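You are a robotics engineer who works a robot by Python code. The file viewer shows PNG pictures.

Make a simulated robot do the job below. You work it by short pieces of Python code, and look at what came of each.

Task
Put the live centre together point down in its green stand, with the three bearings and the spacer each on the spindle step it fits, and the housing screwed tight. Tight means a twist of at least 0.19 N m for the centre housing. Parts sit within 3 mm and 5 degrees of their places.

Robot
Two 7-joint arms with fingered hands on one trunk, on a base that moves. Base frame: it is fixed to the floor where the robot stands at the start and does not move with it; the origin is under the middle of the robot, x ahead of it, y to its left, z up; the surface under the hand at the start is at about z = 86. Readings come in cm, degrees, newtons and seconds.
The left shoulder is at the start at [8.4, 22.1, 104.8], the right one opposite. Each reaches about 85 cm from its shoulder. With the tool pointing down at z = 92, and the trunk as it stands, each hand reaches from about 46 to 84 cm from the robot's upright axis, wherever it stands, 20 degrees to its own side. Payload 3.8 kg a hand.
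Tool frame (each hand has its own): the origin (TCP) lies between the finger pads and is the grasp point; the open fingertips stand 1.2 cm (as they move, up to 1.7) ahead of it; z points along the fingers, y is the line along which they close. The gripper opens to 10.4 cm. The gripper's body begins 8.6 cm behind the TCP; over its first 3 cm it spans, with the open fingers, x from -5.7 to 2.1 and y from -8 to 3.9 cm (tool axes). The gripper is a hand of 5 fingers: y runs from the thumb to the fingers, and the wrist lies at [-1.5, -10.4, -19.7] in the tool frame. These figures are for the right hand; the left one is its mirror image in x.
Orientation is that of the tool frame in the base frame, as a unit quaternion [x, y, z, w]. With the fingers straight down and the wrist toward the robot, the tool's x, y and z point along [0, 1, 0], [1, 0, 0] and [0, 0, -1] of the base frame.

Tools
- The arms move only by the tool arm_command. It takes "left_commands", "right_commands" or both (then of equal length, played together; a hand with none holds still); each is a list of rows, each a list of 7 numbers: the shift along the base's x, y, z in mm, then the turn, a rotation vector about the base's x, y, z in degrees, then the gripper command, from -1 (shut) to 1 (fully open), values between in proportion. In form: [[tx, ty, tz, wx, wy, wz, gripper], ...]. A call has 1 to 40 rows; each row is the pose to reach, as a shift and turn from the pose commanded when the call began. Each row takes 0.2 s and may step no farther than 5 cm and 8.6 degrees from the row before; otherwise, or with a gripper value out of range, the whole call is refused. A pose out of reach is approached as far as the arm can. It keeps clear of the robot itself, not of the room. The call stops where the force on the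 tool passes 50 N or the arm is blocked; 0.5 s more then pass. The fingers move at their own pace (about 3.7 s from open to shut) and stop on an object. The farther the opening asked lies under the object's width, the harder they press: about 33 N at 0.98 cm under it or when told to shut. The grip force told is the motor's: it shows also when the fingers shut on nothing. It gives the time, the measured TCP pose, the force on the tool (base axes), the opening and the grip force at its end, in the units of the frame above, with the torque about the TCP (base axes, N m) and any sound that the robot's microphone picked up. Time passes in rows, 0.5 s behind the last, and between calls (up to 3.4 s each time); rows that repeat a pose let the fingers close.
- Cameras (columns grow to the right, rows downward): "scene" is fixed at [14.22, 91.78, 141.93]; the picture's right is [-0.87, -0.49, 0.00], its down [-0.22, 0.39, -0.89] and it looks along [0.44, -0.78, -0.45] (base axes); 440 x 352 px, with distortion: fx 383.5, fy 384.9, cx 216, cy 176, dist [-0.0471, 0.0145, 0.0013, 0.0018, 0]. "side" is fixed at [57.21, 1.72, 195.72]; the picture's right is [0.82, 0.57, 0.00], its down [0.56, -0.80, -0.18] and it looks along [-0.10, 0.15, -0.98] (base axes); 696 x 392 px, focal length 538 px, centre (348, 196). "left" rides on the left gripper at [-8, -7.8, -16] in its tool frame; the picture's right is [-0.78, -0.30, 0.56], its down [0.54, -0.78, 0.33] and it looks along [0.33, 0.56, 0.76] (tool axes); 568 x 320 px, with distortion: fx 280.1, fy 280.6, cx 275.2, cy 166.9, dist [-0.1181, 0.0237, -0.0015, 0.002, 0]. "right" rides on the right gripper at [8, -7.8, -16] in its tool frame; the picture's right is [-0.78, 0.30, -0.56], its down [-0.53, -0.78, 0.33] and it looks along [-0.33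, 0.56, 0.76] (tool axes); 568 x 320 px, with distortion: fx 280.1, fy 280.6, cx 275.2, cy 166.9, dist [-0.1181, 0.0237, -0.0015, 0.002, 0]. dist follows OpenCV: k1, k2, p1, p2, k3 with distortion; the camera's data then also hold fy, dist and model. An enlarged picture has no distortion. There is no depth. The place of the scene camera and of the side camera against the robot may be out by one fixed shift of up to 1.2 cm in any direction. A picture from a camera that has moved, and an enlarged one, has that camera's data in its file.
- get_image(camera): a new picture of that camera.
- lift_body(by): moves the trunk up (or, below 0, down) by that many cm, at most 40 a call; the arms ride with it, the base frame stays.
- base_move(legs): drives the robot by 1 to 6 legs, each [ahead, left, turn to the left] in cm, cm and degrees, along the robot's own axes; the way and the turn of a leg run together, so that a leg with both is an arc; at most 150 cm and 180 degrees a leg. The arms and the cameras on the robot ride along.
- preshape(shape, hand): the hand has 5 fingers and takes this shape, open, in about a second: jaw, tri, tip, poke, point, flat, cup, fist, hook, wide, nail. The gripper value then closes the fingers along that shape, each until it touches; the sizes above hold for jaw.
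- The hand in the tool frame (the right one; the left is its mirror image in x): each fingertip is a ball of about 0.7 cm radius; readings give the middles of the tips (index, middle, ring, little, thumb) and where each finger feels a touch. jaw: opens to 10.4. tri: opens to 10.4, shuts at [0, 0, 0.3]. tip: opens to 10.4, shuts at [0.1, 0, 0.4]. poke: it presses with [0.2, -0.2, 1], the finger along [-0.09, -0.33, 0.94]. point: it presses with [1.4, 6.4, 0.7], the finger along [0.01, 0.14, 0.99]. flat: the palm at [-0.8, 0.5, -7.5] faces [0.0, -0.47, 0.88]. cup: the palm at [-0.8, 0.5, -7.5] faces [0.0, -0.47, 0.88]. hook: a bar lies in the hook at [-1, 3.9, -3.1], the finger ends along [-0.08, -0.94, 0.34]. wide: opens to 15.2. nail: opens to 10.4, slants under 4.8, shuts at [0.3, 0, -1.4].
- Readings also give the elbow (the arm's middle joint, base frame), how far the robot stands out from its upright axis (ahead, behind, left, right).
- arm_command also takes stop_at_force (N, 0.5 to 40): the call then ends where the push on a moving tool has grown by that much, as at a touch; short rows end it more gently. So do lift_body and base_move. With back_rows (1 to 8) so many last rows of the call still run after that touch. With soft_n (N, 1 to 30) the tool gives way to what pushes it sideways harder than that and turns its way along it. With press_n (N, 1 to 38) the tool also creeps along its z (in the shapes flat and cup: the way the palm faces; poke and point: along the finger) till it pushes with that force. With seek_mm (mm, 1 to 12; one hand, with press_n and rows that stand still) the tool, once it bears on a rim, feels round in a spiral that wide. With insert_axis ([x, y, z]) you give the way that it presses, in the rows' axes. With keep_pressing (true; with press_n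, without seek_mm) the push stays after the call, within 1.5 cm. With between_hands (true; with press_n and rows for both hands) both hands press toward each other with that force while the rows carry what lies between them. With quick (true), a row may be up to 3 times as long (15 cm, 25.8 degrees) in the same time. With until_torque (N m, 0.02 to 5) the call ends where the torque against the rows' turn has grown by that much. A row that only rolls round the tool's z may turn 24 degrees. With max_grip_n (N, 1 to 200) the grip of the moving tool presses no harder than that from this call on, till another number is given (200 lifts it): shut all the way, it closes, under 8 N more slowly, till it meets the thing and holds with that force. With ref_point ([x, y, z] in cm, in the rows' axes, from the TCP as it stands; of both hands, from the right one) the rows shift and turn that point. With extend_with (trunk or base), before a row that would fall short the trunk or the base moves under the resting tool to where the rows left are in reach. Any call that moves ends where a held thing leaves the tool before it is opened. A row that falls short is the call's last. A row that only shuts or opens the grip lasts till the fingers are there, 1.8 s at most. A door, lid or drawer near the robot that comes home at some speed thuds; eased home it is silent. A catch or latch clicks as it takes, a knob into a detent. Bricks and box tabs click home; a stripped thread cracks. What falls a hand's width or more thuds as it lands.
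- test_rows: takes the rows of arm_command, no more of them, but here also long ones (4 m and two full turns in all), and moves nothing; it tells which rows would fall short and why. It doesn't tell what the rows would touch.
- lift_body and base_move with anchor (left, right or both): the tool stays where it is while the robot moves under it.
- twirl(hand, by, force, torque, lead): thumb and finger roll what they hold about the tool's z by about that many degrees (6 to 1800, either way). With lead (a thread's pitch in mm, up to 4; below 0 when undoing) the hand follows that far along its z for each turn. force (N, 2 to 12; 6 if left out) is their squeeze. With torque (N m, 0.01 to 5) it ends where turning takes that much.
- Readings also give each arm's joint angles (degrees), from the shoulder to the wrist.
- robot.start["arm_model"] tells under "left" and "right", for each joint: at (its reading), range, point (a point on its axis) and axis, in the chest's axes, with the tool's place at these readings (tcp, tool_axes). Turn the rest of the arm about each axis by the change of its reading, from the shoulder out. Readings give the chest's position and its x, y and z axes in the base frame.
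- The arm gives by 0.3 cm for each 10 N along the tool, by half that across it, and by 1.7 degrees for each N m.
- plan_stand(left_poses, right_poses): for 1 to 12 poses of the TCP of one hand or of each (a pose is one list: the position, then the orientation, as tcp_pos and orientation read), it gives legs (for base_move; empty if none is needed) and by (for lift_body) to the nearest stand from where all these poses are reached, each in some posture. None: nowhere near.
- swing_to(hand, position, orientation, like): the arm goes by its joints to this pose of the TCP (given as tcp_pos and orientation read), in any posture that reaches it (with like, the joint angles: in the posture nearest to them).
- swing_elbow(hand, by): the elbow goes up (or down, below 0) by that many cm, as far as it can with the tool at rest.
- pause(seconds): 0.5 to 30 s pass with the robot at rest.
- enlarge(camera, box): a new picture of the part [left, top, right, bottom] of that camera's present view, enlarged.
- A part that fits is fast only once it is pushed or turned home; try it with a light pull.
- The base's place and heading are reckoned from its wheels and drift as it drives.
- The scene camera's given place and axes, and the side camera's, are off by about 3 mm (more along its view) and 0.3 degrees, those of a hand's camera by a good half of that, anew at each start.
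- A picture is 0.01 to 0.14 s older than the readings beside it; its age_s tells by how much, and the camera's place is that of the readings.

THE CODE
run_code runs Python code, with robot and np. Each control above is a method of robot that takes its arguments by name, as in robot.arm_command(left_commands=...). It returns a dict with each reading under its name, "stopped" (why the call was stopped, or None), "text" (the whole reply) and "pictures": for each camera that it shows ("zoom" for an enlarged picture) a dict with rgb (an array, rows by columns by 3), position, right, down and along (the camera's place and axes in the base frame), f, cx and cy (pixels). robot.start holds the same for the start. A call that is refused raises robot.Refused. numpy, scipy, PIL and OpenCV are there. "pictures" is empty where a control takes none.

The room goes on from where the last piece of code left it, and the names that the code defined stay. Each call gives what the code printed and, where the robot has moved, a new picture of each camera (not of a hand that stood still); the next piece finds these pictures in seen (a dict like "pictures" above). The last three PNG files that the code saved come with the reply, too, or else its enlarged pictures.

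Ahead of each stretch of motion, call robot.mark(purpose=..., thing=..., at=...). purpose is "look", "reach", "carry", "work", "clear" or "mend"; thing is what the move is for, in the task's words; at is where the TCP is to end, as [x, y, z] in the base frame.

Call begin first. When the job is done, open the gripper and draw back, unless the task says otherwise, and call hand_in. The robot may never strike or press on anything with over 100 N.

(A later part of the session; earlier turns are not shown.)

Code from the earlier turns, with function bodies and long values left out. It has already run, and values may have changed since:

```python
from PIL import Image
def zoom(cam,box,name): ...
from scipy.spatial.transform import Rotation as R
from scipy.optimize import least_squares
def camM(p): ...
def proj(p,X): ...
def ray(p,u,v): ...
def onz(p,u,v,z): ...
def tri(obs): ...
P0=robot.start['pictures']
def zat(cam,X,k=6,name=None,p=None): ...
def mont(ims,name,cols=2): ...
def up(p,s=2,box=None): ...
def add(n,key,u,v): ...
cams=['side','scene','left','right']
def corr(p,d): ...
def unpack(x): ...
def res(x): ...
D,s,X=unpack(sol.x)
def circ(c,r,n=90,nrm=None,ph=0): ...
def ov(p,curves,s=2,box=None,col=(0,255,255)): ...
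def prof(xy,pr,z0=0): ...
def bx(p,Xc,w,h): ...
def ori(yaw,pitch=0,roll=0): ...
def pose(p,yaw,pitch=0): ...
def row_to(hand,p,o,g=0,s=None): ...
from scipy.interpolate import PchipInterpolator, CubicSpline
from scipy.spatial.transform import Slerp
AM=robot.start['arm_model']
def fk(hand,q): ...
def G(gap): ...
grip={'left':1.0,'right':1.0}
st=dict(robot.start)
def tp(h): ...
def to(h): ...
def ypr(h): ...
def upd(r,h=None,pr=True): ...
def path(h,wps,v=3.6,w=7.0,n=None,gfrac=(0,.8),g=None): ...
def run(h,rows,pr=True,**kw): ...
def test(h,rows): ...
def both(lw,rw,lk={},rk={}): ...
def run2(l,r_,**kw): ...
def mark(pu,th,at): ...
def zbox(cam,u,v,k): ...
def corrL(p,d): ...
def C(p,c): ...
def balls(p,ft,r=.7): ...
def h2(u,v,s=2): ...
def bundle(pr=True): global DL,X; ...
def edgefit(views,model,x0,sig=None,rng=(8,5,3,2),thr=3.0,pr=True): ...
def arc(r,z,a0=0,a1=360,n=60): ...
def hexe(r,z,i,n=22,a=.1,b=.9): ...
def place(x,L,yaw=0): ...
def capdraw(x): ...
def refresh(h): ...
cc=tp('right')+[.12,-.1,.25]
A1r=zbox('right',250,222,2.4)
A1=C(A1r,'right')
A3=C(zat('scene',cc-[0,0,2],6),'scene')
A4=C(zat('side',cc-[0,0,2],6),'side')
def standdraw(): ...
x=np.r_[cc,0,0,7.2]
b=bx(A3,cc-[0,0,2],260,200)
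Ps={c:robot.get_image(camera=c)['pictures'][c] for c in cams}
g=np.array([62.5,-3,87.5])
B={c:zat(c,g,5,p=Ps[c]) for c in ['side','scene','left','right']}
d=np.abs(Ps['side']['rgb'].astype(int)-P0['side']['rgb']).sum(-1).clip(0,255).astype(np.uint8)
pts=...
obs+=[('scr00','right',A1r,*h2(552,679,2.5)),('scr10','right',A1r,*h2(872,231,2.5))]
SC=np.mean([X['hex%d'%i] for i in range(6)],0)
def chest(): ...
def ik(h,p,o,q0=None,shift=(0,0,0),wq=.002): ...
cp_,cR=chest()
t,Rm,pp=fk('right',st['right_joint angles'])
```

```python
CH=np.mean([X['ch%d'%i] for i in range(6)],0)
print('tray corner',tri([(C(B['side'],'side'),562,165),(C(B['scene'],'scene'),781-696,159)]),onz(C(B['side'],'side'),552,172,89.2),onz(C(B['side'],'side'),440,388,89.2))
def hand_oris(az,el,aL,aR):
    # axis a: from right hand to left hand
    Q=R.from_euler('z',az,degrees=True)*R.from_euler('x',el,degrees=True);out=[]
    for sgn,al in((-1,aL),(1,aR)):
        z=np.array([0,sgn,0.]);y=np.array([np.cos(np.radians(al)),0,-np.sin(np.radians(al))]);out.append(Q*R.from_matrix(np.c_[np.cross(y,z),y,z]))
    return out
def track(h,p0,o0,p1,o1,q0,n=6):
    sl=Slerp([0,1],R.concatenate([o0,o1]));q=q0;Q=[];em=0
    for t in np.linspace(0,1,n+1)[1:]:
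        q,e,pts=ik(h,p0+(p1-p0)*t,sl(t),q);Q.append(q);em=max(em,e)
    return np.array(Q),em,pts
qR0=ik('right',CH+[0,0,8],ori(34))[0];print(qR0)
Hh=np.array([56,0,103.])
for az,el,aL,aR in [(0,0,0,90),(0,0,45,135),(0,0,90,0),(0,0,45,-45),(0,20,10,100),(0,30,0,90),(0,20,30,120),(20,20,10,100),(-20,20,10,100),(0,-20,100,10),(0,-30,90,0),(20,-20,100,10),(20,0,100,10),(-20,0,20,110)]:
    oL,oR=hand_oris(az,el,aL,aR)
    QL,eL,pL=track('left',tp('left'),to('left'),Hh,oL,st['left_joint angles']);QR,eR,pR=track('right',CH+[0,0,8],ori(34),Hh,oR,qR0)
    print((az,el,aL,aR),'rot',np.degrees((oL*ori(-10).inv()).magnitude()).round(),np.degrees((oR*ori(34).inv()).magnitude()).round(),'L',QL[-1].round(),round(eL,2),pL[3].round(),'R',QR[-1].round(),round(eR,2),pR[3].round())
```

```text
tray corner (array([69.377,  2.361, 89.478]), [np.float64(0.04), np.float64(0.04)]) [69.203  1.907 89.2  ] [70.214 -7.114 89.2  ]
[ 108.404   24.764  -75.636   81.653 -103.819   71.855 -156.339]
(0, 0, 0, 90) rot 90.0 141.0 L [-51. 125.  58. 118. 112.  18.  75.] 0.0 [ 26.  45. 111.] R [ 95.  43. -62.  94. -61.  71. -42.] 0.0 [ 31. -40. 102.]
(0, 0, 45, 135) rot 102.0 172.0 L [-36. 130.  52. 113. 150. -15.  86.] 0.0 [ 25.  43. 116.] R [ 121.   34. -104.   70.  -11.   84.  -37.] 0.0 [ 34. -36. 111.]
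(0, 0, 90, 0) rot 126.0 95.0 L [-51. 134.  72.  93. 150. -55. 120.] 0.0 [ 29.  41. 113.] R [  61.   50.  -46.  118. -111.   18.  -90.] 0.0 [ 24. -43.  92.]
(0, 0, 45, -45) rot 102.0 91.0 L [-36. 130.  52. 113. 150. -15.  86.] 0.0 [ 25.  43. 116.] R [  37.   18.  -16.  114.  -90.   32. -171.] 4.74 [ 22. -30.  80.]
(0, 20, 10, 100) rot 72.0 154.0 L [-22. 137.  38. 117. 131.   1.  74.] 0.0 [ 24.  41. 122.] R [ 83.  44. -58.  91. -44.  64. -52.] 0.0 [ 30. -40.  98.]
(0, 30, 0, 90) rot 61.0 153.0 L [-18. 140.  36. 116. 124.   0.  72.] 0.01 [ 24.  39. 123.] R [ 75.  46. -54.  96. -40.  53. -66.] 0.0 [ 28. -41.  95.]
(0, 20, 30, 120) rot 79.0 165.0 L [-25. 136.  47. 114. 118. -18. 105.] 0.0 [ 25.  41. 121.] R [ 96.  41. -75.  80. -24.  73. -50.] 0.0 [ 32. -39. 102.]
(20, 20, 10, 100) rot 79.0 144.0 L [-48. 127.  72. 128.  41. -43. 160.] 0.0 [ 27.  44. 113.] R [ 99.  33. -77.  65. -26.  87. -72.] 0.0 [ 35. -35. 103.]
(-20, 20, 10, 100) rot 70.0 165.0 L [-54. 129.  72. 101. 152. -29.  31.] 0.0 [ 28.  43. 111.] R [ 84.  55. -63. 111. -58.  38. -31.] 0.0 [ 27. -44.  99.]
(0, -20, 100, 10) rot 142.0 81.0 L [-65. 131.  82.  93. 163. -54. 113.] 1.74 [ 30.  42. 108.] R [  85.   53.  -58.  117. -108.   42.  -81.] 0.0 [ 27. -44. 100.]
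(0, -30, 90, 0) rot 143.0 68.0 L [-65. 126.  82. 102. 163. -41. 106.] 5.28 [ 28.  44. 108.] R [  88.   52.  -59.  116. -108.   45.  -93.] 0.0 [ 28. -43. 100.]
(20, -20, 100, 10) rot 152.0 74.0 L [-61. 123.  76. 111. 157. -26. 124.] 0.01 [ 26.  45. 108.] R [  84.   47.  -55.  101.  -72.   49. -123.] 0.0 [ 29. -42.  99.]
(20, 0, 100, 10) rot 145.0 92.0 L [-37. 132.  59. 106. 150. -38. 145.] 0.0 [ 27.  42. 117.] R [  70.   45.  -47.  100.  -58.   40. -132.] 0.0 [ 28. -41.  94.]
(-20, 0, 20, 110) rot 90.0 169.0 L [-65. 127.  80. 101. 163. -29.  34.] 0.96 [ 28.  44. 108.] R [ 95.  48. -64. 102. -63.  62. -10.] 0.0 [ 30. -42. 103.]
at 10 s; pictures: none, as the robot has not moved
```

```python
for Hh in [np.array([56,2,103.]),np.array([54,6,108.])]:
  for cfg in [(0,0,0,90),(0,0,45,135),(0,0,90,0),(0,0,30,115),(0,20,10,100),(-15,0,20,110),(0,-15,0,90),(0,-15,20,110),(0,-20,100,10),(20,0,100,10),(10,-10,100,10)]:
    oL,oR=hand_oris(*cfg);a=oR.apply([0,0,1])
    l=[row_to('left',tp('left'),to('left'),.3),row_to('left',Hh+a*7,oL,.3),row_to('left',Hh+a*.9,oL,.3)]
    r_=[row_to('right',CH+[0,0,8],ori(34),0),row_to('right',Hh,oR,0),row_to('right',Hh,oR,0)]
    try:
        t=robot.test_rows(left_commands=l,right_commands=r_)['text'];print(Hh,cfg,' | '.join(x[:260] for x in t.split('\n') if 'fingertips' not in x))
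    except Exception as e: print(cfg,e)
```

```text
[ 56.   2. 103.] (0, 0, 0, 90) left hand would fall short: row 2, 3 (row 2: joint 1, 5 at its end (1 is at the shoulder); short by 2.1 cm and 6.0 degrees; another posture of the arm reaches the last pose; with extend_with the robot looks for a place from which the rows are in reach)
[ 56.   2. 103.] (0, 0, 45, 135) every row is in reach
[ 56.   2. 103.] (0, 0, 90, 0) every row is in reach
[ 56.   2. 103.] (0, 0, 30, 115) every row is in reach
[ 56.   2. 103.] (0, 20, 10, 100) every row is in reach
[ 56.   2. 103.] (-15, 0, 20, 110) every row is in reach
[ 56.   2. 103.] (0, -15, 0, 90) every row is in reach
[ 56.   2. 103.] (0, -15, 20, 110) left hand would fall short: row 2, 3 (row 2: joint 1, 5 at its end (1 is at the shoulder); short by 3.7 cm and 12.0 degrees; another posture of the arm reaches the last pose; with extend_with the robot looks for a place from which the rows are in reach)
[ 56.   2. 103.] (0, -20, 100, 10) left hand would fall short: row 2, 3 (row 2: joint 1, 5 at its end (1 is at the shoulder); short by 1.3 cm and 5.0 degrees; another posture of the arm reaches the last pose; with extend_with the robot looks for a place from which the rows are in reach)
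[ 56.   2. 103.] (20, 0, 100, 10) every row is in reach
[ 56.   2. 103.] (10, -10, 100, 10) every row is in reach
[ 54.   6. 108.] (0, 0, 0, 90) left hand would fall short: row 2, 3 (row 2: joint 1, 5 at its end (1 is at the shoulder); short by 0.7 cm and 2.0 degrees; another posture of the arm reaches the last pose; with extend_with the robot looks for a place from which the rows are in reach)
[ 54.   6. 108.] (0, 0, 45, 135) every row is in reach
[ 54.   6. 108.] (0, 0, 90, 0) every row is in reach
[ 54.   6. 108.] (0, 0, 30, 115) every row is in reach
[ 54.   6. 108.] (0, 20, 10, 100) every row is in reach
[ 54.   6. 108.] (-15, 0, 20, 110) every row is in reach
[ 54.   6. 108.] (0, -15, 0, 90) every row is in reach
[ 54.   6. 108.] (0, -15, 20, 110) left hand would fall short: row 2, 3 (row 2: joint 1, 5 at its end (1 is at the shoulder); short by 1.7 cm and 7.0 degrees; another posture of the arm reaches the last pose; with extend_with the robot looks for a place from which the rows are in reach)
[ 54.   6. 108.] (0, -20, 100, 10) every row is in reach
[ 54.   6. 108.] (20, 0, 100, 10) every row is in reach
[ 54.   6. 108.] (10, -10, 100, 10) every row is in reach
at 10 s; pictures: scene, side
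```

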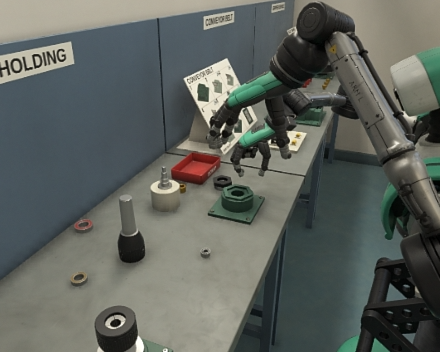

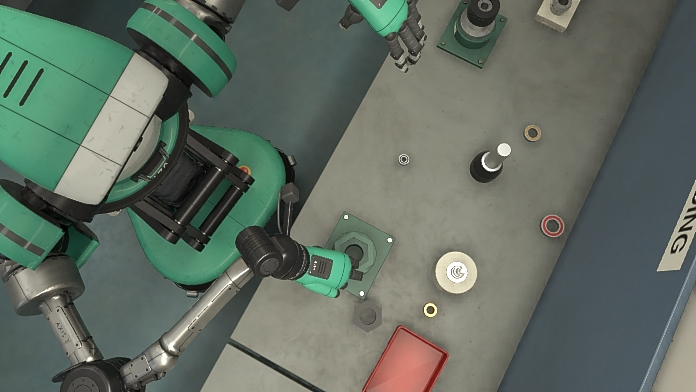

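```python
tgt=np.r_[CH[:2],87.38];o=ori(33.9)
mark('mend','live centre cap',tgt)
rows=path('right',[(tgt+[-1.5,.5,6.5],ori(32)),(tgt+[0,0,3.0],o)],g=G(6.4),v=2.6,gfrac=(0,.6))
if test('right',rows): r=run('right',rows,max_grip_n=28)
refresh('right')
A1=C(zbox('right',255,215,2.5),'right');A3=C(zat('scene',CH+[0,0,1],6),'scene')
cv=[circ(CH,3.115,6,ph=3.9),circ(CH-[0,0,1],3.115,6,ph=3.9)]
mont([ov(A1,cv,2),ov(A3,cv,2)],'z1.png',1)
```

```text
8 every row is in reach
clock: 12.4
right_tcp_pos: [63.47, 0.22, 90.34]
right_orientation: [0.471, 0.882, 0.0, -0.001]
right_wrist_force: [0.8, -0.3, 0.2]
right_ft_torque: [0.05, 0.0, 0.03]
right_finger_gap: 6.55
right_gripper_force: 0.0
right_shape: tri
right_fingertips: [[0.84, 3.9, 0.37], [-0.83, 3.84, 0.4], [-2.45, -0.69, -5.56], [-3.65, -0.96, -6.23], [-0.04, -4.0, 0.3]]
right_joint angles: [104.0, 26.6, -79.8, 84.5, -107.3, 65.8, -154.2]
right_elbow: [35.79, -32.86, 104.91]
right joints allow a turn about the tool's z of: [120.0, -10.0]
robot x, y, heading: [-0.3, -0.18, -0.0]
chest position: [4.64, -0.0, 105.86]
right ypr [33.794  0.054  0.101]
right now [63.437  0.234 90.525] [33.819  0.064  0.046] moved [-0.033  0.014  0.185]
at 12 s; pictures: scene, right, side, z1.png
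```

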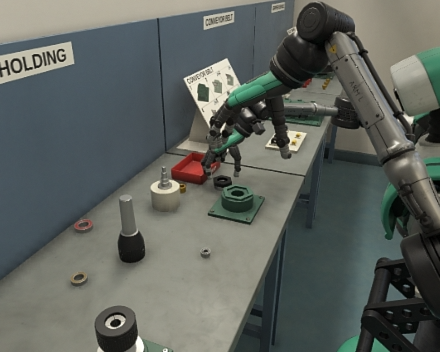

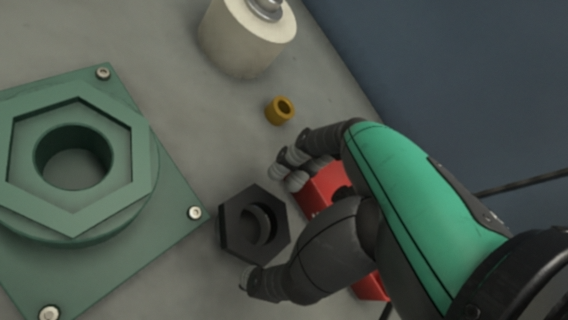

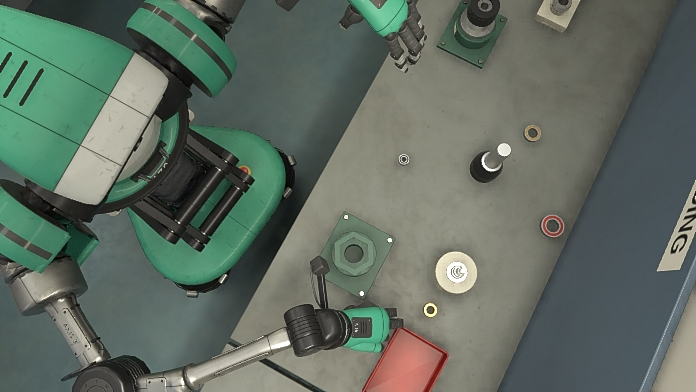

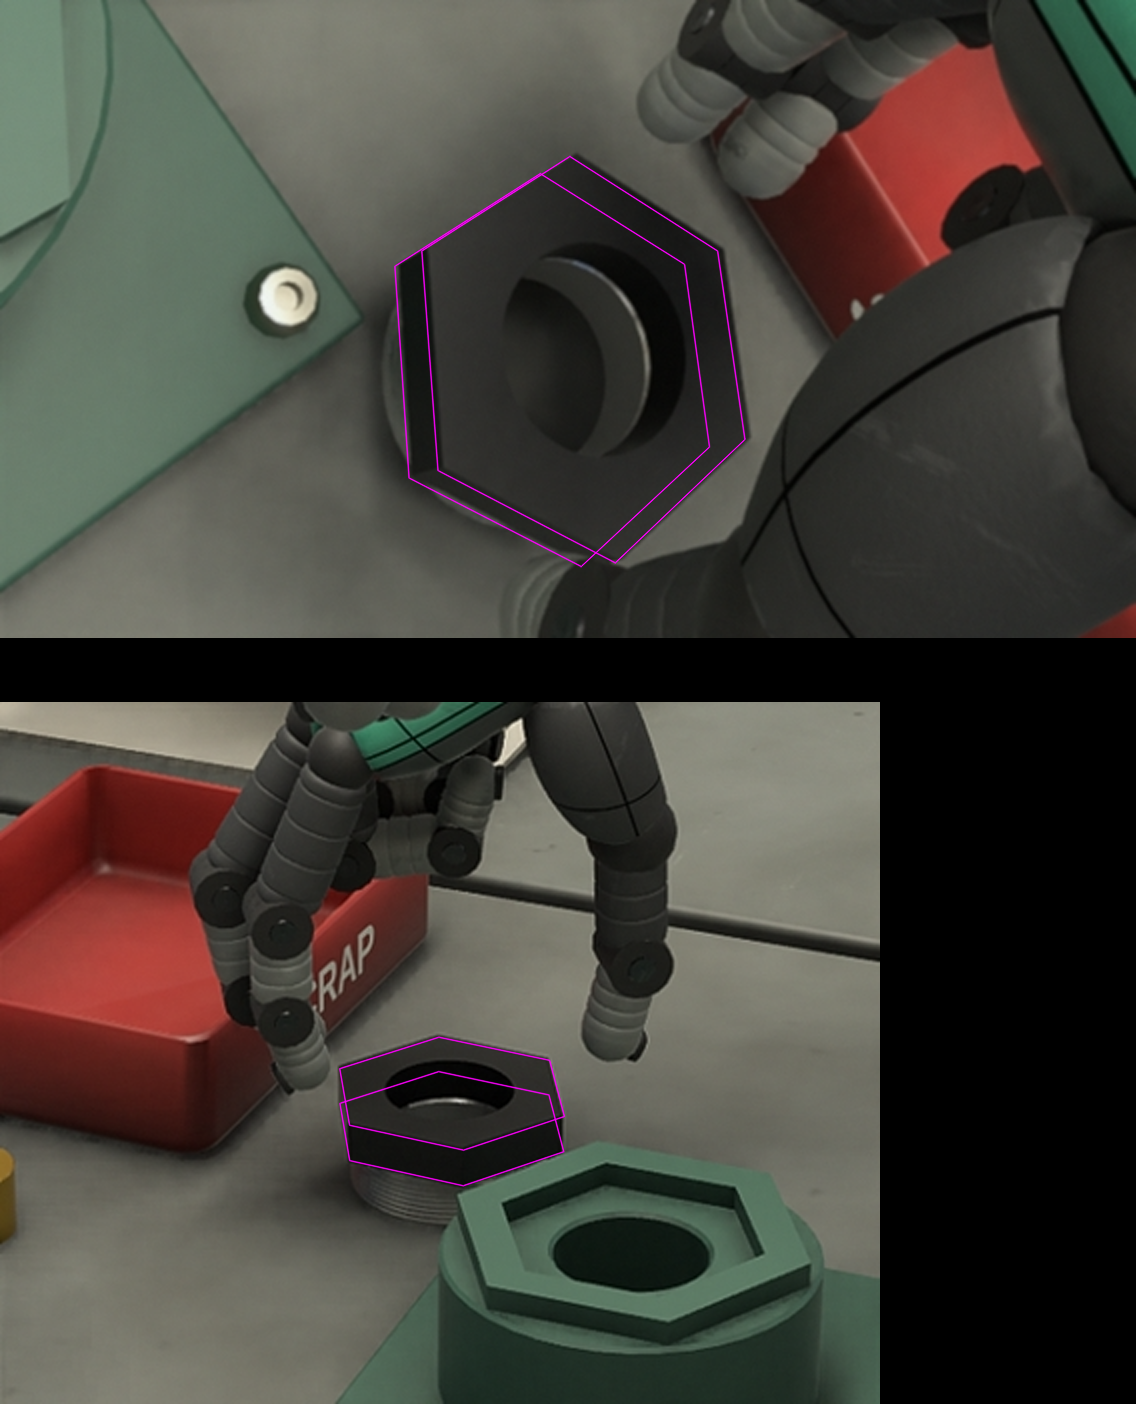

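```python
cmd={'left':[tp('left'),to('left')],'right':[np.array([63.44,.28,90.41]),ori(33.85)]}
def path(h,wps,v=3.6,w=7.0,n=None,gfrac=(0,.8),g=None):
    p0,o0=cmd[h];Ps=[p0];Os=[o0]
    for p,o in wps: Ps.append(np.array(p,float));Os.append(o if o is not None else Os[-1])
    Ps=np.array(Ps);rv=np.array([(o*o0.inv()).as_rotvec(degrees=True) for o in Os])
    seg=np.array([max(np.linalg.norm(Ps[i+1]-Ps[i])/v,np.degrees((Os[i+1]*Os[i].inv()).magnitude())/w,.05) for i in range(len(wps))])
    s=np.r_[0,np.cumsum(seg)];f=PchipInterpolator(s,np.c_[(Ps-p0)*10,rv])
    N=n or int(np.ceil(s[-1]+2))
    while True:
        wt=np.minimum(1,np.minimum(np.arange(1,N+1)/3.0,np.arange(N,0,-1)/3.2));u=np.cumsum(wt)/wt.sum()
        rows=f(u*s[-1]);d=np.diff(np.vstack([np.zeros(6),rows]),axis=0)
        if np.linalg.norm(d[:,:3],axis=1).max()<48 and np.linalg.norm(d[:,3:],axis=1).max()<8.4: break
        N+=1
    g0=grip[h];g=g0 if g is None else g
    gs=g0+(g-g0)*np.clip((np.arange(1,N+1)/N-gfrac[0])/(gfrac[1]-gfrac[0]),0,1)
    return np.c_[rows,gs].round(4).tolist()
def G(gap): return round(float(np.clip(gap/5.2-1,-1,1)),4)
def adv(h,rows,r,kw):
    grip[h]=rows[-1][6]
    p=cmd[h][0]+np.array(rows[-1][:3])/10;o=R.from_rotvec(rows[-1][3:6],degrees=True)*cmd[h][1]
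    if r['stopped'] or any(k in kw for k in('press_n','soft_n','seek_mm','ref_point')) or np.linalg.norm(p-tp(h))>.6: cmd[h]=[tp(h),to(h)]
    else: cmd[h]=[p,o]
def brief(r,h):
    keys=['tcp_pos','wrist_force','mean force','ft_torque','finger_gap','gripper_force','fingertips','touch','joint angles']
    print(h,'t',r.get('clock'),'ypr',ypr(h),'cmd',cmd[h][0]);
    for k in keys:
        if h+'_'+k in r: print('  ',k,r[h+'_'+k])
    for l in r['text'].split('\n'):
        if not l.startswith(('left_','right_','chest','stands','trunk','clock','robot x','left joints','right joints')): print('  >>',l)
def run(h,rows,pr=True,**kw):
    r=robot.arm_command(**{h+'_commands':rows},**kw);upd(r,h,False);adv(h,rows,r,kw)
    if pr or r['stopped']: brief(r,h)
    return r
def run2(l,r_,**kw):
    r=robot.arm_command(left_commands=l,right_commands=r_,**kw);upd(r,None,False);adv('left',l,r,kw);adv('right',r_,r,kw);brief(r,'left');brief(r,'right');return r
def still(g,n=1): return [[0,0,0,0,0,0,g]]*n
tgt=np.array([63.45,.33,87.38])
r=run('right',path('right',[(tgt,ori(33.9))],n=4),stop_at_force=6)
if not r['stopped']:
    r=run('right',still(-1,3),max_grip_n=25)
    a0=zbox('right',262,215,2.8)
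    mont([a0,zat('scene',CH+[0,0,1],6)],'z1.png')
```

```text
right t 14.1 ypr [33.794  0.054  0.101] cmd [63.45  0.33 87.38]
   tcp_pos [63.61, 0.27, 87.42]
   wrist_force [0.0, 0.4, 0.0]
   ft_torque [-0.01, -0.02, -0.01]
   finger_gap 6.55
   gripper_force 0.1
   fingertips [[0.84, 3.9, 0.37], [-0.83, 3.84, 0.4], [-2.45, -0.69, -5.56], [-3.65, -0.96, -6.23], [-0.04, -4.0, 0.3]]
   joint angles [101.5, 26.8, -81.3, 85.0, -109.6, 63.1, -153.4]
right t 16.2 ypr [33.795  0.209  0.148] cmd [63.45  0.33 87.38]
   tcp_pos [63.57, 0.24, 87.17]
   wrist_force [-0.3, 0.6, -0.4]
   mean force [-0.1, 0.01, -0.16]
   ft_torque [0.02, 0.0, 0.04]
   finger_gap 4.0
   gripper_force 25.0
   fingertips [[0.9, 2.78, 0.3], [-0.91, 2.66, 0.4], [-2.51, -0.57, -6.35], [-3.71, -0.69, -6.82], [-0.03, -2.91, 0.34]]
   touch [[0.86, 2.54, -0.09], [-0.65, 2.47, 0.18], None, None, [0.03, -2.62, -0.29]]
   joint angles [101.4, 27.0, -81.3, 85.1, -109.6, 63.1, -153.3]
at 16 s; pictures: scene, right, side, z1.png
```

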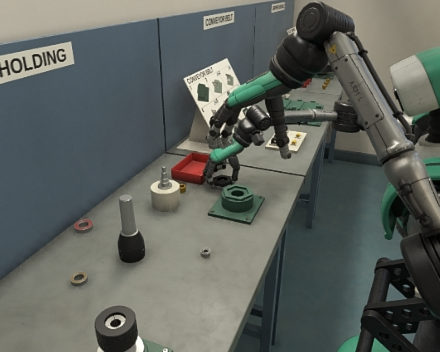

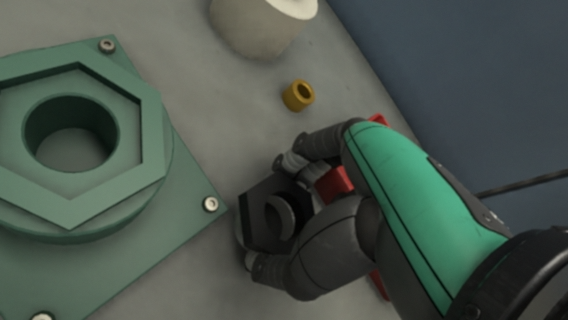

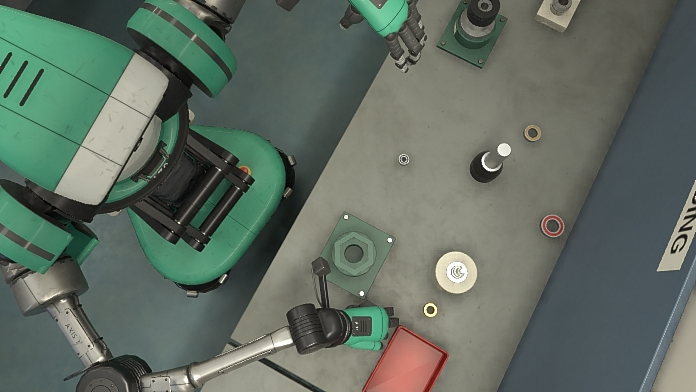

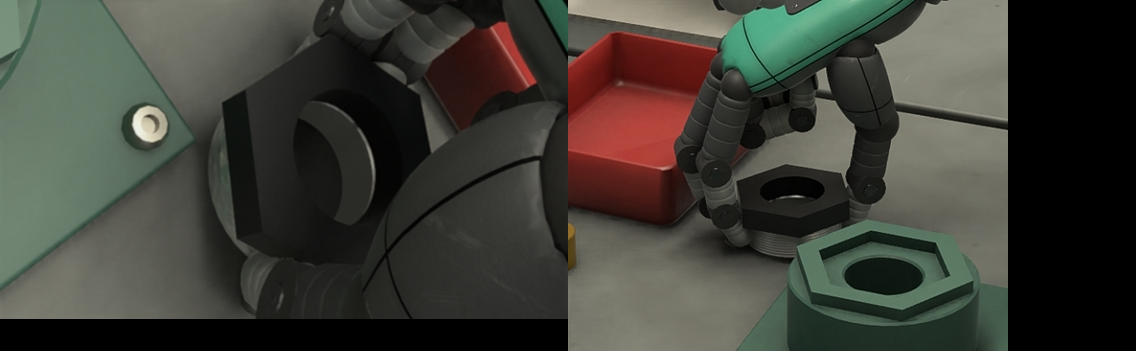

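```python
mark('mend','live centre cap',cmd['right'][0]+[0,0,3])
rows=path('right',[(cmd['right'][0]+[-.15,-.1,3],None)],n=5);rows+=[rows[-1]]*3
r=run('right',rows)
a1=zbox('right',262,215,2.8)
mont([a0,a1,np.abs(a0['rgb'].astype(int)-a1['rgb']).clip(0,60).astype(np.uint8)*4,zat('scene',CH+[0,0,3],6)],'z1.png')
```

```text
right t 17.9 ypr [33.795  0.209  0.148] cmd [63.3   0.23 90.38]
   tcp_pos [63.37, 0.11, 90.32]
   wrist_force [0.3, -1.2, -3.5]
   mean force [0.05, 0.03, -2.64]
   ft_torque [-0.02, 0.01, -0.03]
   finger_gap 4.0
   gripper_force 25.0
   fingertips [[0.9, 2.78, 0.3], [-0.91, 2.66, 0.4], [-2.45, -0.51, -6.53], [-3.68, -0.45, -6.98], [0.05, -2.85, 0.28]]
   touch [[0.91, 2.57, -0.1], [-0.73, 2.56, 0.19], None, None, [0.04, -2.64, -0.34]]
   joint angles [103.9, 26.7, -79.7, 84.7, -107.3, 65.9, -154.1]
at 18 s; pictures: scene, right, side, z1.png
```

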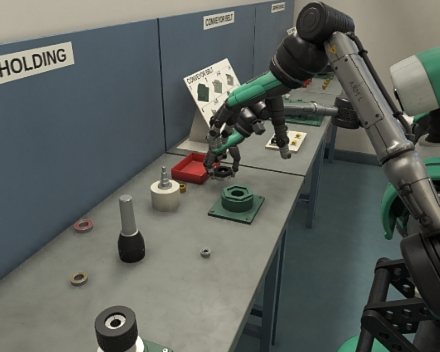

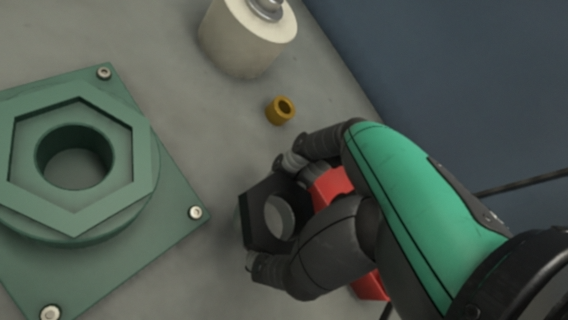

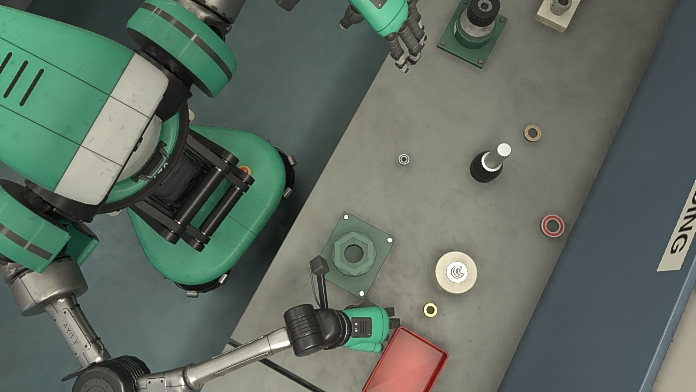

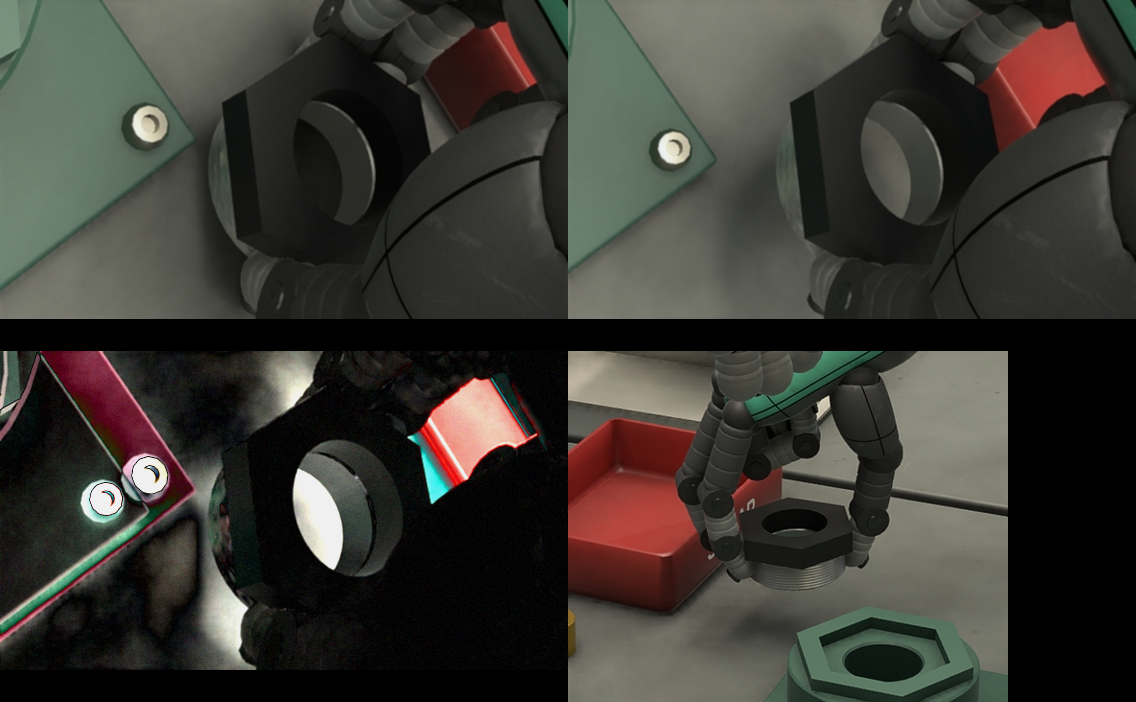

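```python
Hh=np.array([56,0,101.]);ok=None
for cfg in [(12,-3,95,5),(20,0,100,10),(10,0,90,0),(0,0,90,0)]:
    oL,oR=hand_oris(*cfg);ax=oR.apply([0,0,1])
    mL=Slerp([0,1],R.concatenate([cmd['left'][1],oL]));mR=Slerp([0,1],R.concatenate([cmd['right'][1],oR]))
    l,r_=both([(Hh+ax*12+[-2,0,3],mL(.8)),(Hh+ax*4.5,oL)],[(cmd['right'][0]+[-1.5,0,5],mR(.12)),(Hh,oR)],lk=dict(g=G(6.8),gfrac=(.1,.7),w=6))
    t=robot.test_rows(left_commands=l,right_commands=r_)['text'];print(cfg,len(l),t[:300])
    if t.startswith('every'): ok=cfg;break
if ok:
    mark('mend','live centre cap',Hh+ax*.97)
    upd(robot.preshape(shape='tri',hand='left'),'left',False)
    r=run2(l,r_)
```

```text
(12, -3, 95, 5) 24 every row is in reach
left fingertips at the last pose, as now bent (base frame): [[55.2, 3.7, 95.0], [53.6, 3.3, 95.1], [51.8, 3.3, 95.1], [50.0, 4.9, 95.4], [55.5, 4.5, 106.7]]
right fingertips at the last pose, as now bent (base frame): [[58.7, 1.0, 101.6], [58.5, 0.9, 99.8], [56.7, -6.6, 98.8], 
left t 24.4 ypr [-138.38    84.308  119.835] cmd [ 55.066   4.396 100.764]
   tcp_pos [55.06, 4.4, 100.8]
   wrist_force [0.6, -0.2, -0.1]
   ft_torque [0.0, 0.01, 0.0]
   finger_gap 6.95
   gripper_force 0.0
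   fingertips [[-0.88, 4.12, 0.39], [0.92, 4.09, 0.35], [2.56, -0.74, -5.47], [3.8, -0.86, -6.16], [0.02, -4.15, 0.29]]
   joint angles [-42.0, 124.1, 59.6, 106.1, 153.1, -43.5, 125.6]
right t 24.4 ypr [11.77   4.966 87.111] cmd [ 56.   0. 101.]
   tcp_pos [56.21, -0.13, 100.96]
   wrist_force [-0.9, 0.4, -2.6]
   ft_torque [0.01, 0.01, 0.0]
   finger_gap 3.99
   gripper_force 25.3
   fingertips [[0.9, 2.78, 0.3], [-0.78, 2.65, 0.34], [-2.5, -0.48, -6.62], [-3.68, -0.45, -6.98], [-0.03, -2.86, 0.34]]
   touch [[0.84, 2.63, -0.15], [-0.76, 2.41, 0.21], None, None, [-0.04, -2.62, -0.37]]
   joint angles [68.7, 50.0, -51.2, 107.5, -66.8, 26.8, -128.8]
at 24 s; pictures: scene, right, left, side
```

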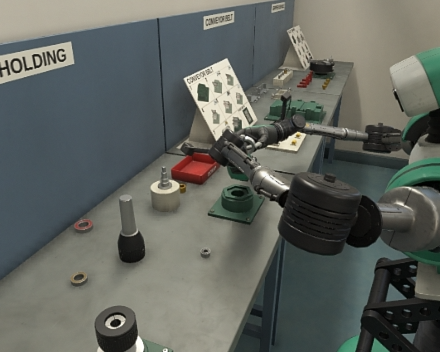

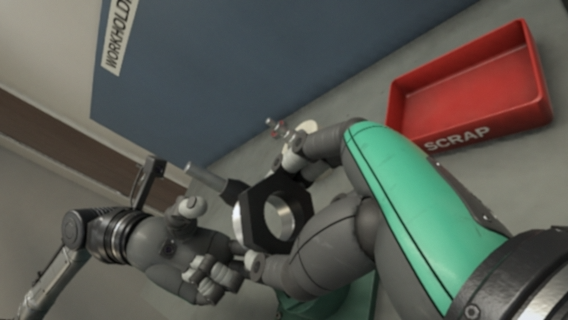

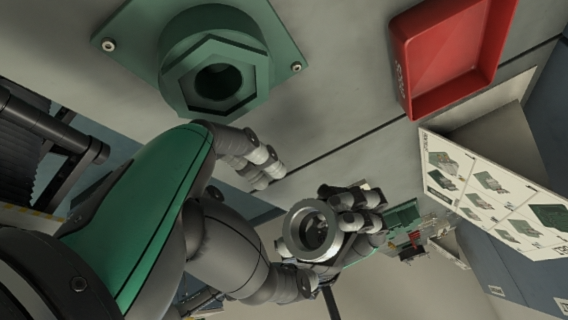

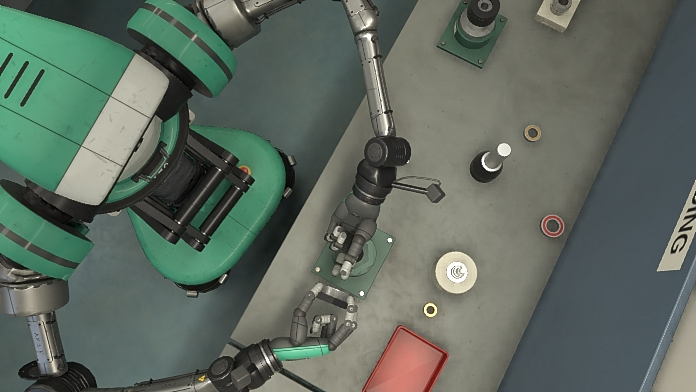

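```python
def capT(p,o,yaw=0):  # p: centre of collar end face, o: rotation whose z is the cap's up axis
    return [p+(o*R.from_euler('z',yaw,degrees=True)).apply(L) for L in [circ([0,0,0],2.4),circ([0,0,0],1.72),circ([0,0,-1.5],3.115,6),circ([0,0,-2.5],3.115,6)]]
refresh('left');refresh('right')
ce=Hh+ax*1.35
AL=C(zbox('left',315,232,3),'left');AR=C(zbox('right',262,215,2.8),'right');AS=C(zat('side',ce,6),'side')
cv=capT(ce,oR)
ft=tp('left')+to('left').apply(np.array(st['left_fingertips']))
mont([ov(AL,cv,2),ov(AR,cv,2)],'z1.png',1);mont([ov(AS,cv+balls(AS,ft[[0,1,4]]),2)],'z2.png',1)
```

```text
left now [ 55.044   4.404 100.697] [-137.27    84.169  120.763] moved [-0.016  0.004 -0.103]
right now [ 56.006  -0.146 100.834] [11.725  5.065 87.117] moved [-0.204 -0.016 -0.126]
at 24 s; pictures: z1.png, z2.png
```

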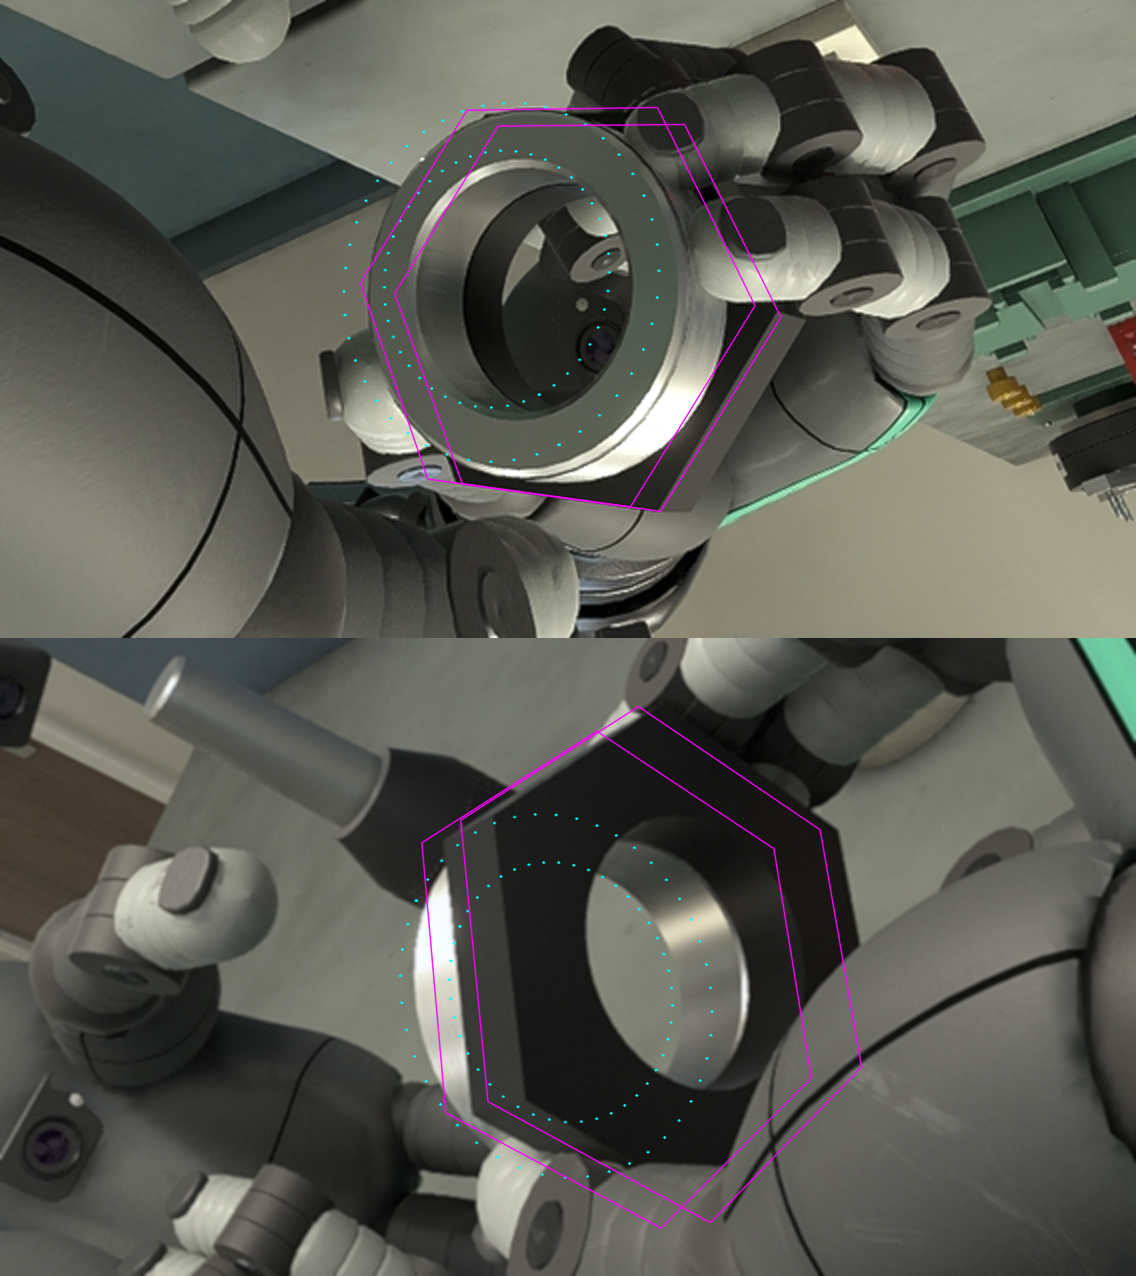

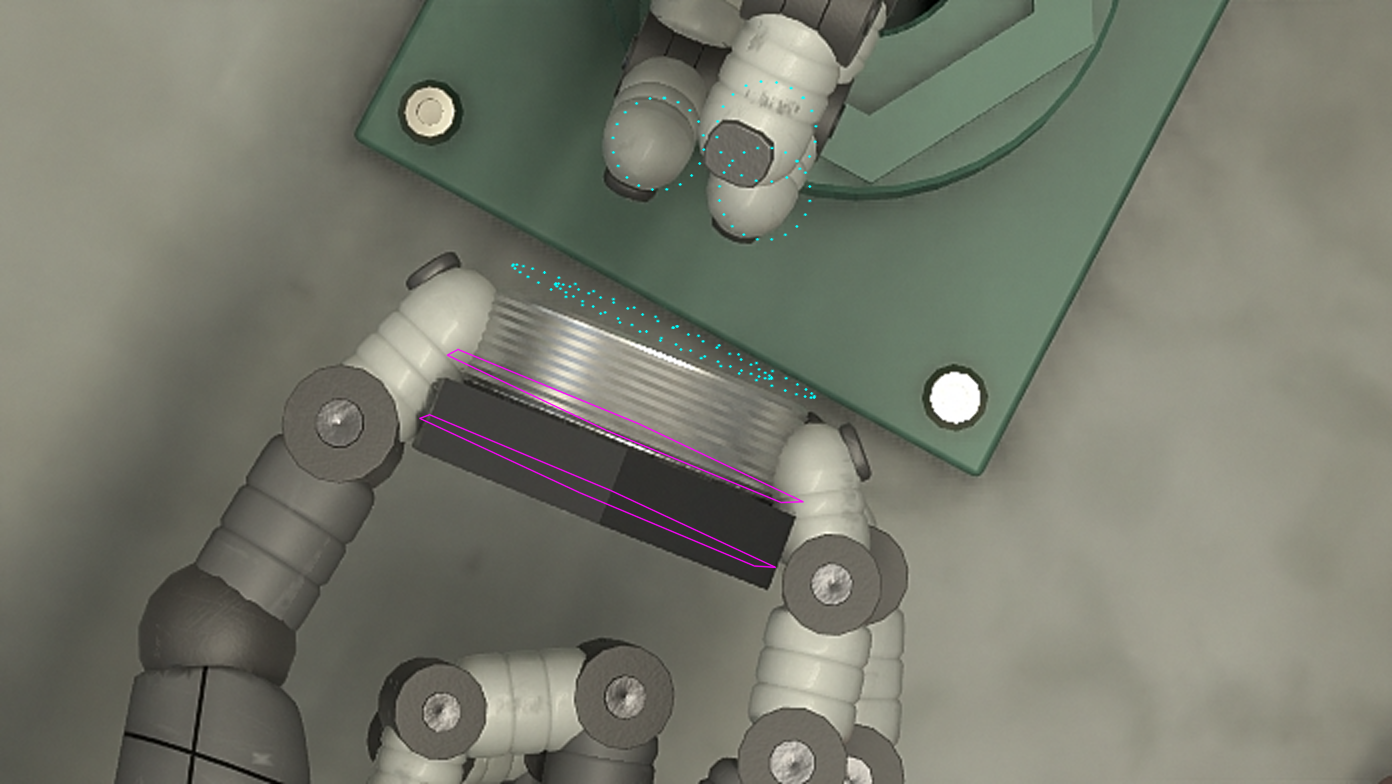

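```python
CORN=np.vstack([circ([0,0,z],3.115,6)[:6] for z in(-1.5,-2.5)])
def fitpts(ob,p,o,model=CORN,sig=(1,1,1,10,10,10)):
    W=p+o.apply(model);idx=[np.linalg.norm(proj(v,W)-uv,axis=1).argmin() for v,uv in ob]
    def res(x):
        W=p+x[:3]+(R.from_rotvec(x[3:],degrees=True)*o).apply(model)
        return np.r_[np.concatenate([proj(v,W[i])[0]-uv for (v,uv),i in zip(ob,idx)]),x/np.array(sig)]
    s_=least_squares(res,np.zeros(6),loss='soft_l1');print(idx,s_.x,s_.fun[:-6].round(1))
    return p+s_.x[:3],R.from_rotvec(s_.x[3:],degrees=True)*o
ob=[(AL,h2(*q)) for q in[(779,316),(804,318),(663,510),(689,511)]]+[(AR,h2(u,v-638)) for u,v in[(494,815),(444,843),(526,1101),(474,1112),(838,829)]]+[(AS,h2(*q)) for q in[(628,452),(601,523)]]
ce2,oc=fitpts(ob,ce-ax*.42,oR)
print(ce2,oL.inv().apply(ce2-cmd['left'][0]),oL.inv().apply(ce2-tp('left')),oL.inv().apply(oc.apply([0,0,1])))
cv=capT(ce2,oc);mont([ov(AL,cv,1.5),ov(AR,cv,1.5),ov(AS,cv,1.2)],'z1.png',2)
```

```text
[np.int64(7), np.int64(7), np.int64(6), np.int64(6), np.int64(6), np.int64(0), np.int64(11), np.int64(5), np.int64(8), np.int64(0), np.int64(6)] [-0.138 -0.061 -0.046  1.005  0.149  2.885] [ 2.7 -0.2 -9.8 -1.2  3.4 -1.5 -9.6 -2.  -3.8 -0.4 -0.4 -1.3 -1.6 -0.7
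  0.5  1.5 -0.1 -0.7 -4.3  0.9 -3.4 -0.6]
[ 55.669   0.848 100.905] [0.143 0.061 3.598] [ 0.129 -0.008  3.615] [ 0.052 -0.013 -0.999]
at 24 s; pictures: z1.png
```

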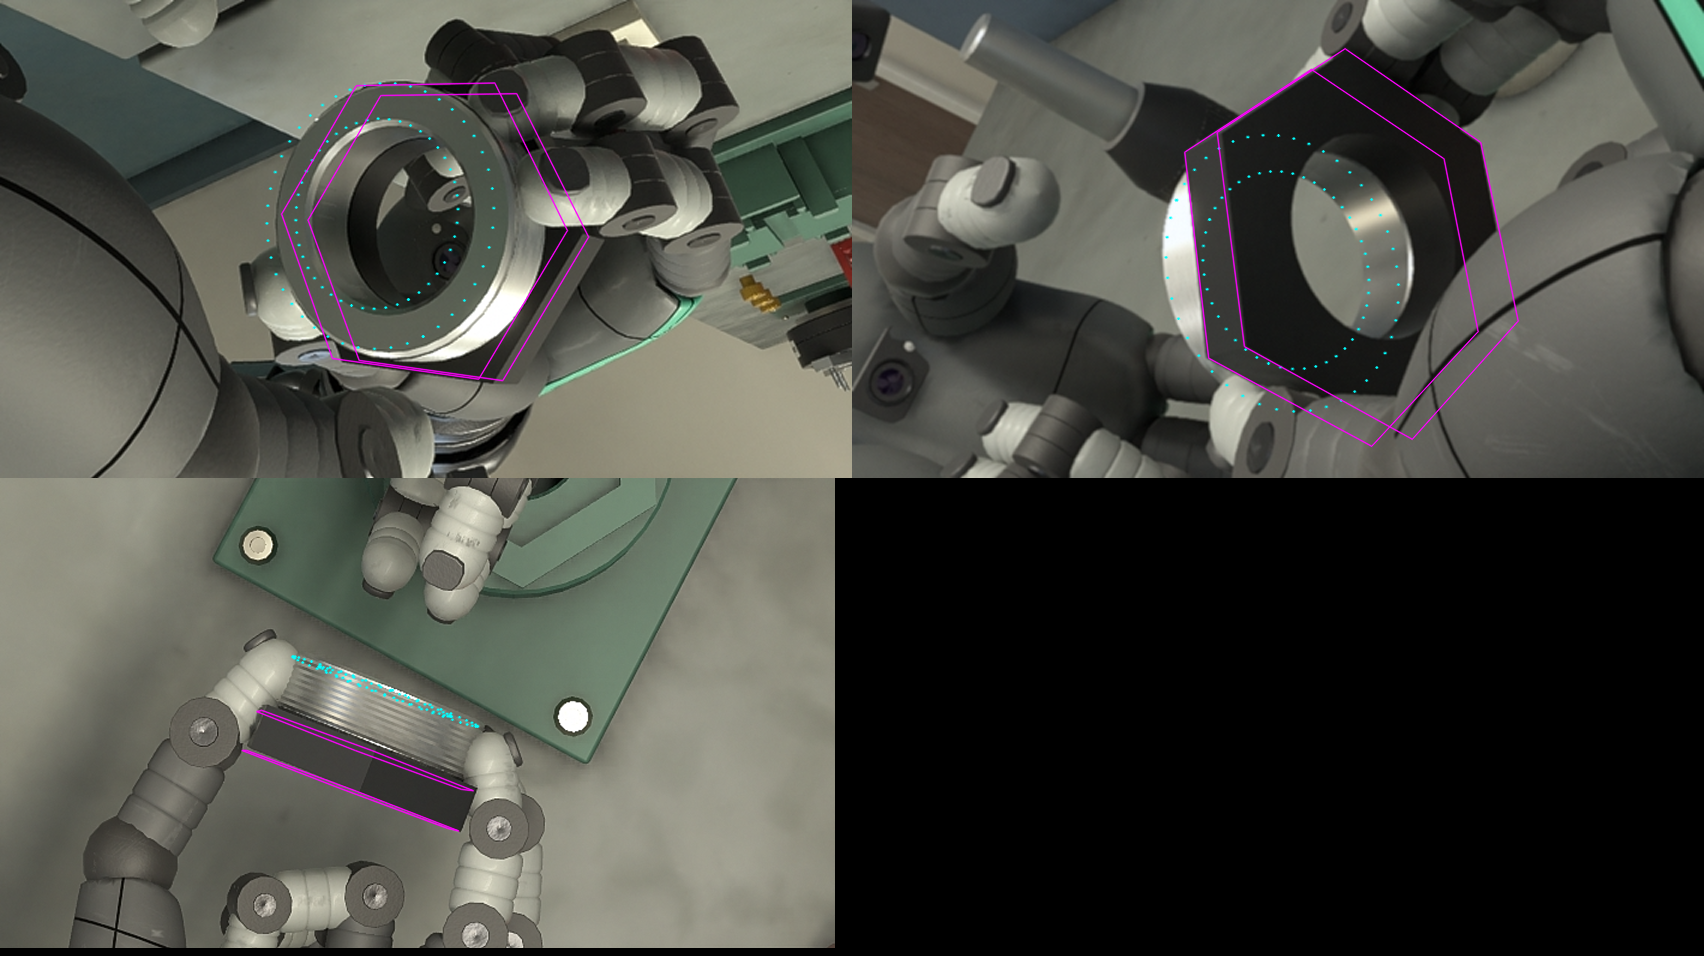

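```python
def fitpts(ob,p,o,model=CORN,sig=(1,1,1,10,10,10),idx=None):
    W=p+o.apply(model)
    if idx is None: idx=[int(np.linalg.norm(proj(v,W)-uv,axis=1).argmin()) for v,uv in ob]
    def res(x):
        W=p+x[:3]+(R.from_rotvec(x[3:],degrees=True)*o).apply(model)
        return np.r_[np.concatenate([proj(v,W[i])[0]-uv for (v,uv),i in zip(ob,idx)]),x/np.array(sig)]
    s_=least_squares(res,np.zeros(6));print(idx,s_.x,s_.fun[:-6].round(1))
    return p+s_.x[:3],R.from_rotvec(s_.x[3:],degrees=True)*o
ce2,oc=fitpts(ob,ce-ax*.42,oR,idx=[1,7,0,6,6,0,11,5,8,0,6],sig=(1,1,1,.5,.5,.5))
rel=oL.inv().apply(ce2-(cmd['left'][0]+tp('left'))/2);print(rel,oL.inv().apply(oc.apply([0,0,1])))
assert abs(rel[2]-3.62)<.2 and np.hypot(*rel[:2])<.3
tgt=cmd['left'][0]+oL.apply(rel+[0,-.05,.30])
mark('mend','live centre cap',tgt)
r=run('left',path('left',[(tgt,None)],n=5,g=G(6.0)),stop_at_force=4)
AS=C(zat('side',ce,6),'side');AL=C(zbox('left',290,218,2.8),'left');AR=C(zbox('right',250,215,2.8),'right')
mont([up(AL,1.5),up(AR,1.5),up(AS,1.2)],'z1.png',2)
```

```text
[1, 7, 0, 6, 6, 0, 11, 5, 8, 0, 6] [ 0.062 -0.01   0.007  1.888 -0.496  0.231] [-4.5 -3.1 -4.8  0.4 -8.2 -2.2 -7.  -1.7 -3.  -3.5  0.4 -6.2 -2.9 -2.9
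 -0.4 -2.9  1.5 -6.3 -1.8  3.8 -2.4  1.7]
[-0.065 -0.045  3.601] [ 0.006 -0.03  -1.   ]
left t 26.4 ypr [-137.719   84.257  120.488] cmd [ 55.946   0.605 101.058]
   tcp_pos [55.85, 0.51, 101.14]
   wrist_force [-1.0, 0.3, 0.3]
   ft_torque [0.0, -0.01, -0.01]
   finger_gap 6.09
   gripper_force 0.1
   fingertips [[-0.85, 3.63, 0.52], [0.91, 3.76, 0.45], [2.56, -0.74, -5.47], [3.6, -0.83, -6.13], [-0.06, -3.82, 0.29]]
   joint angles [-45.2, 130.1, 62.9, 103.7, 152.1, -40.4, 128.9]
at 26 s; pictures: scene, left, side, z1.png
```

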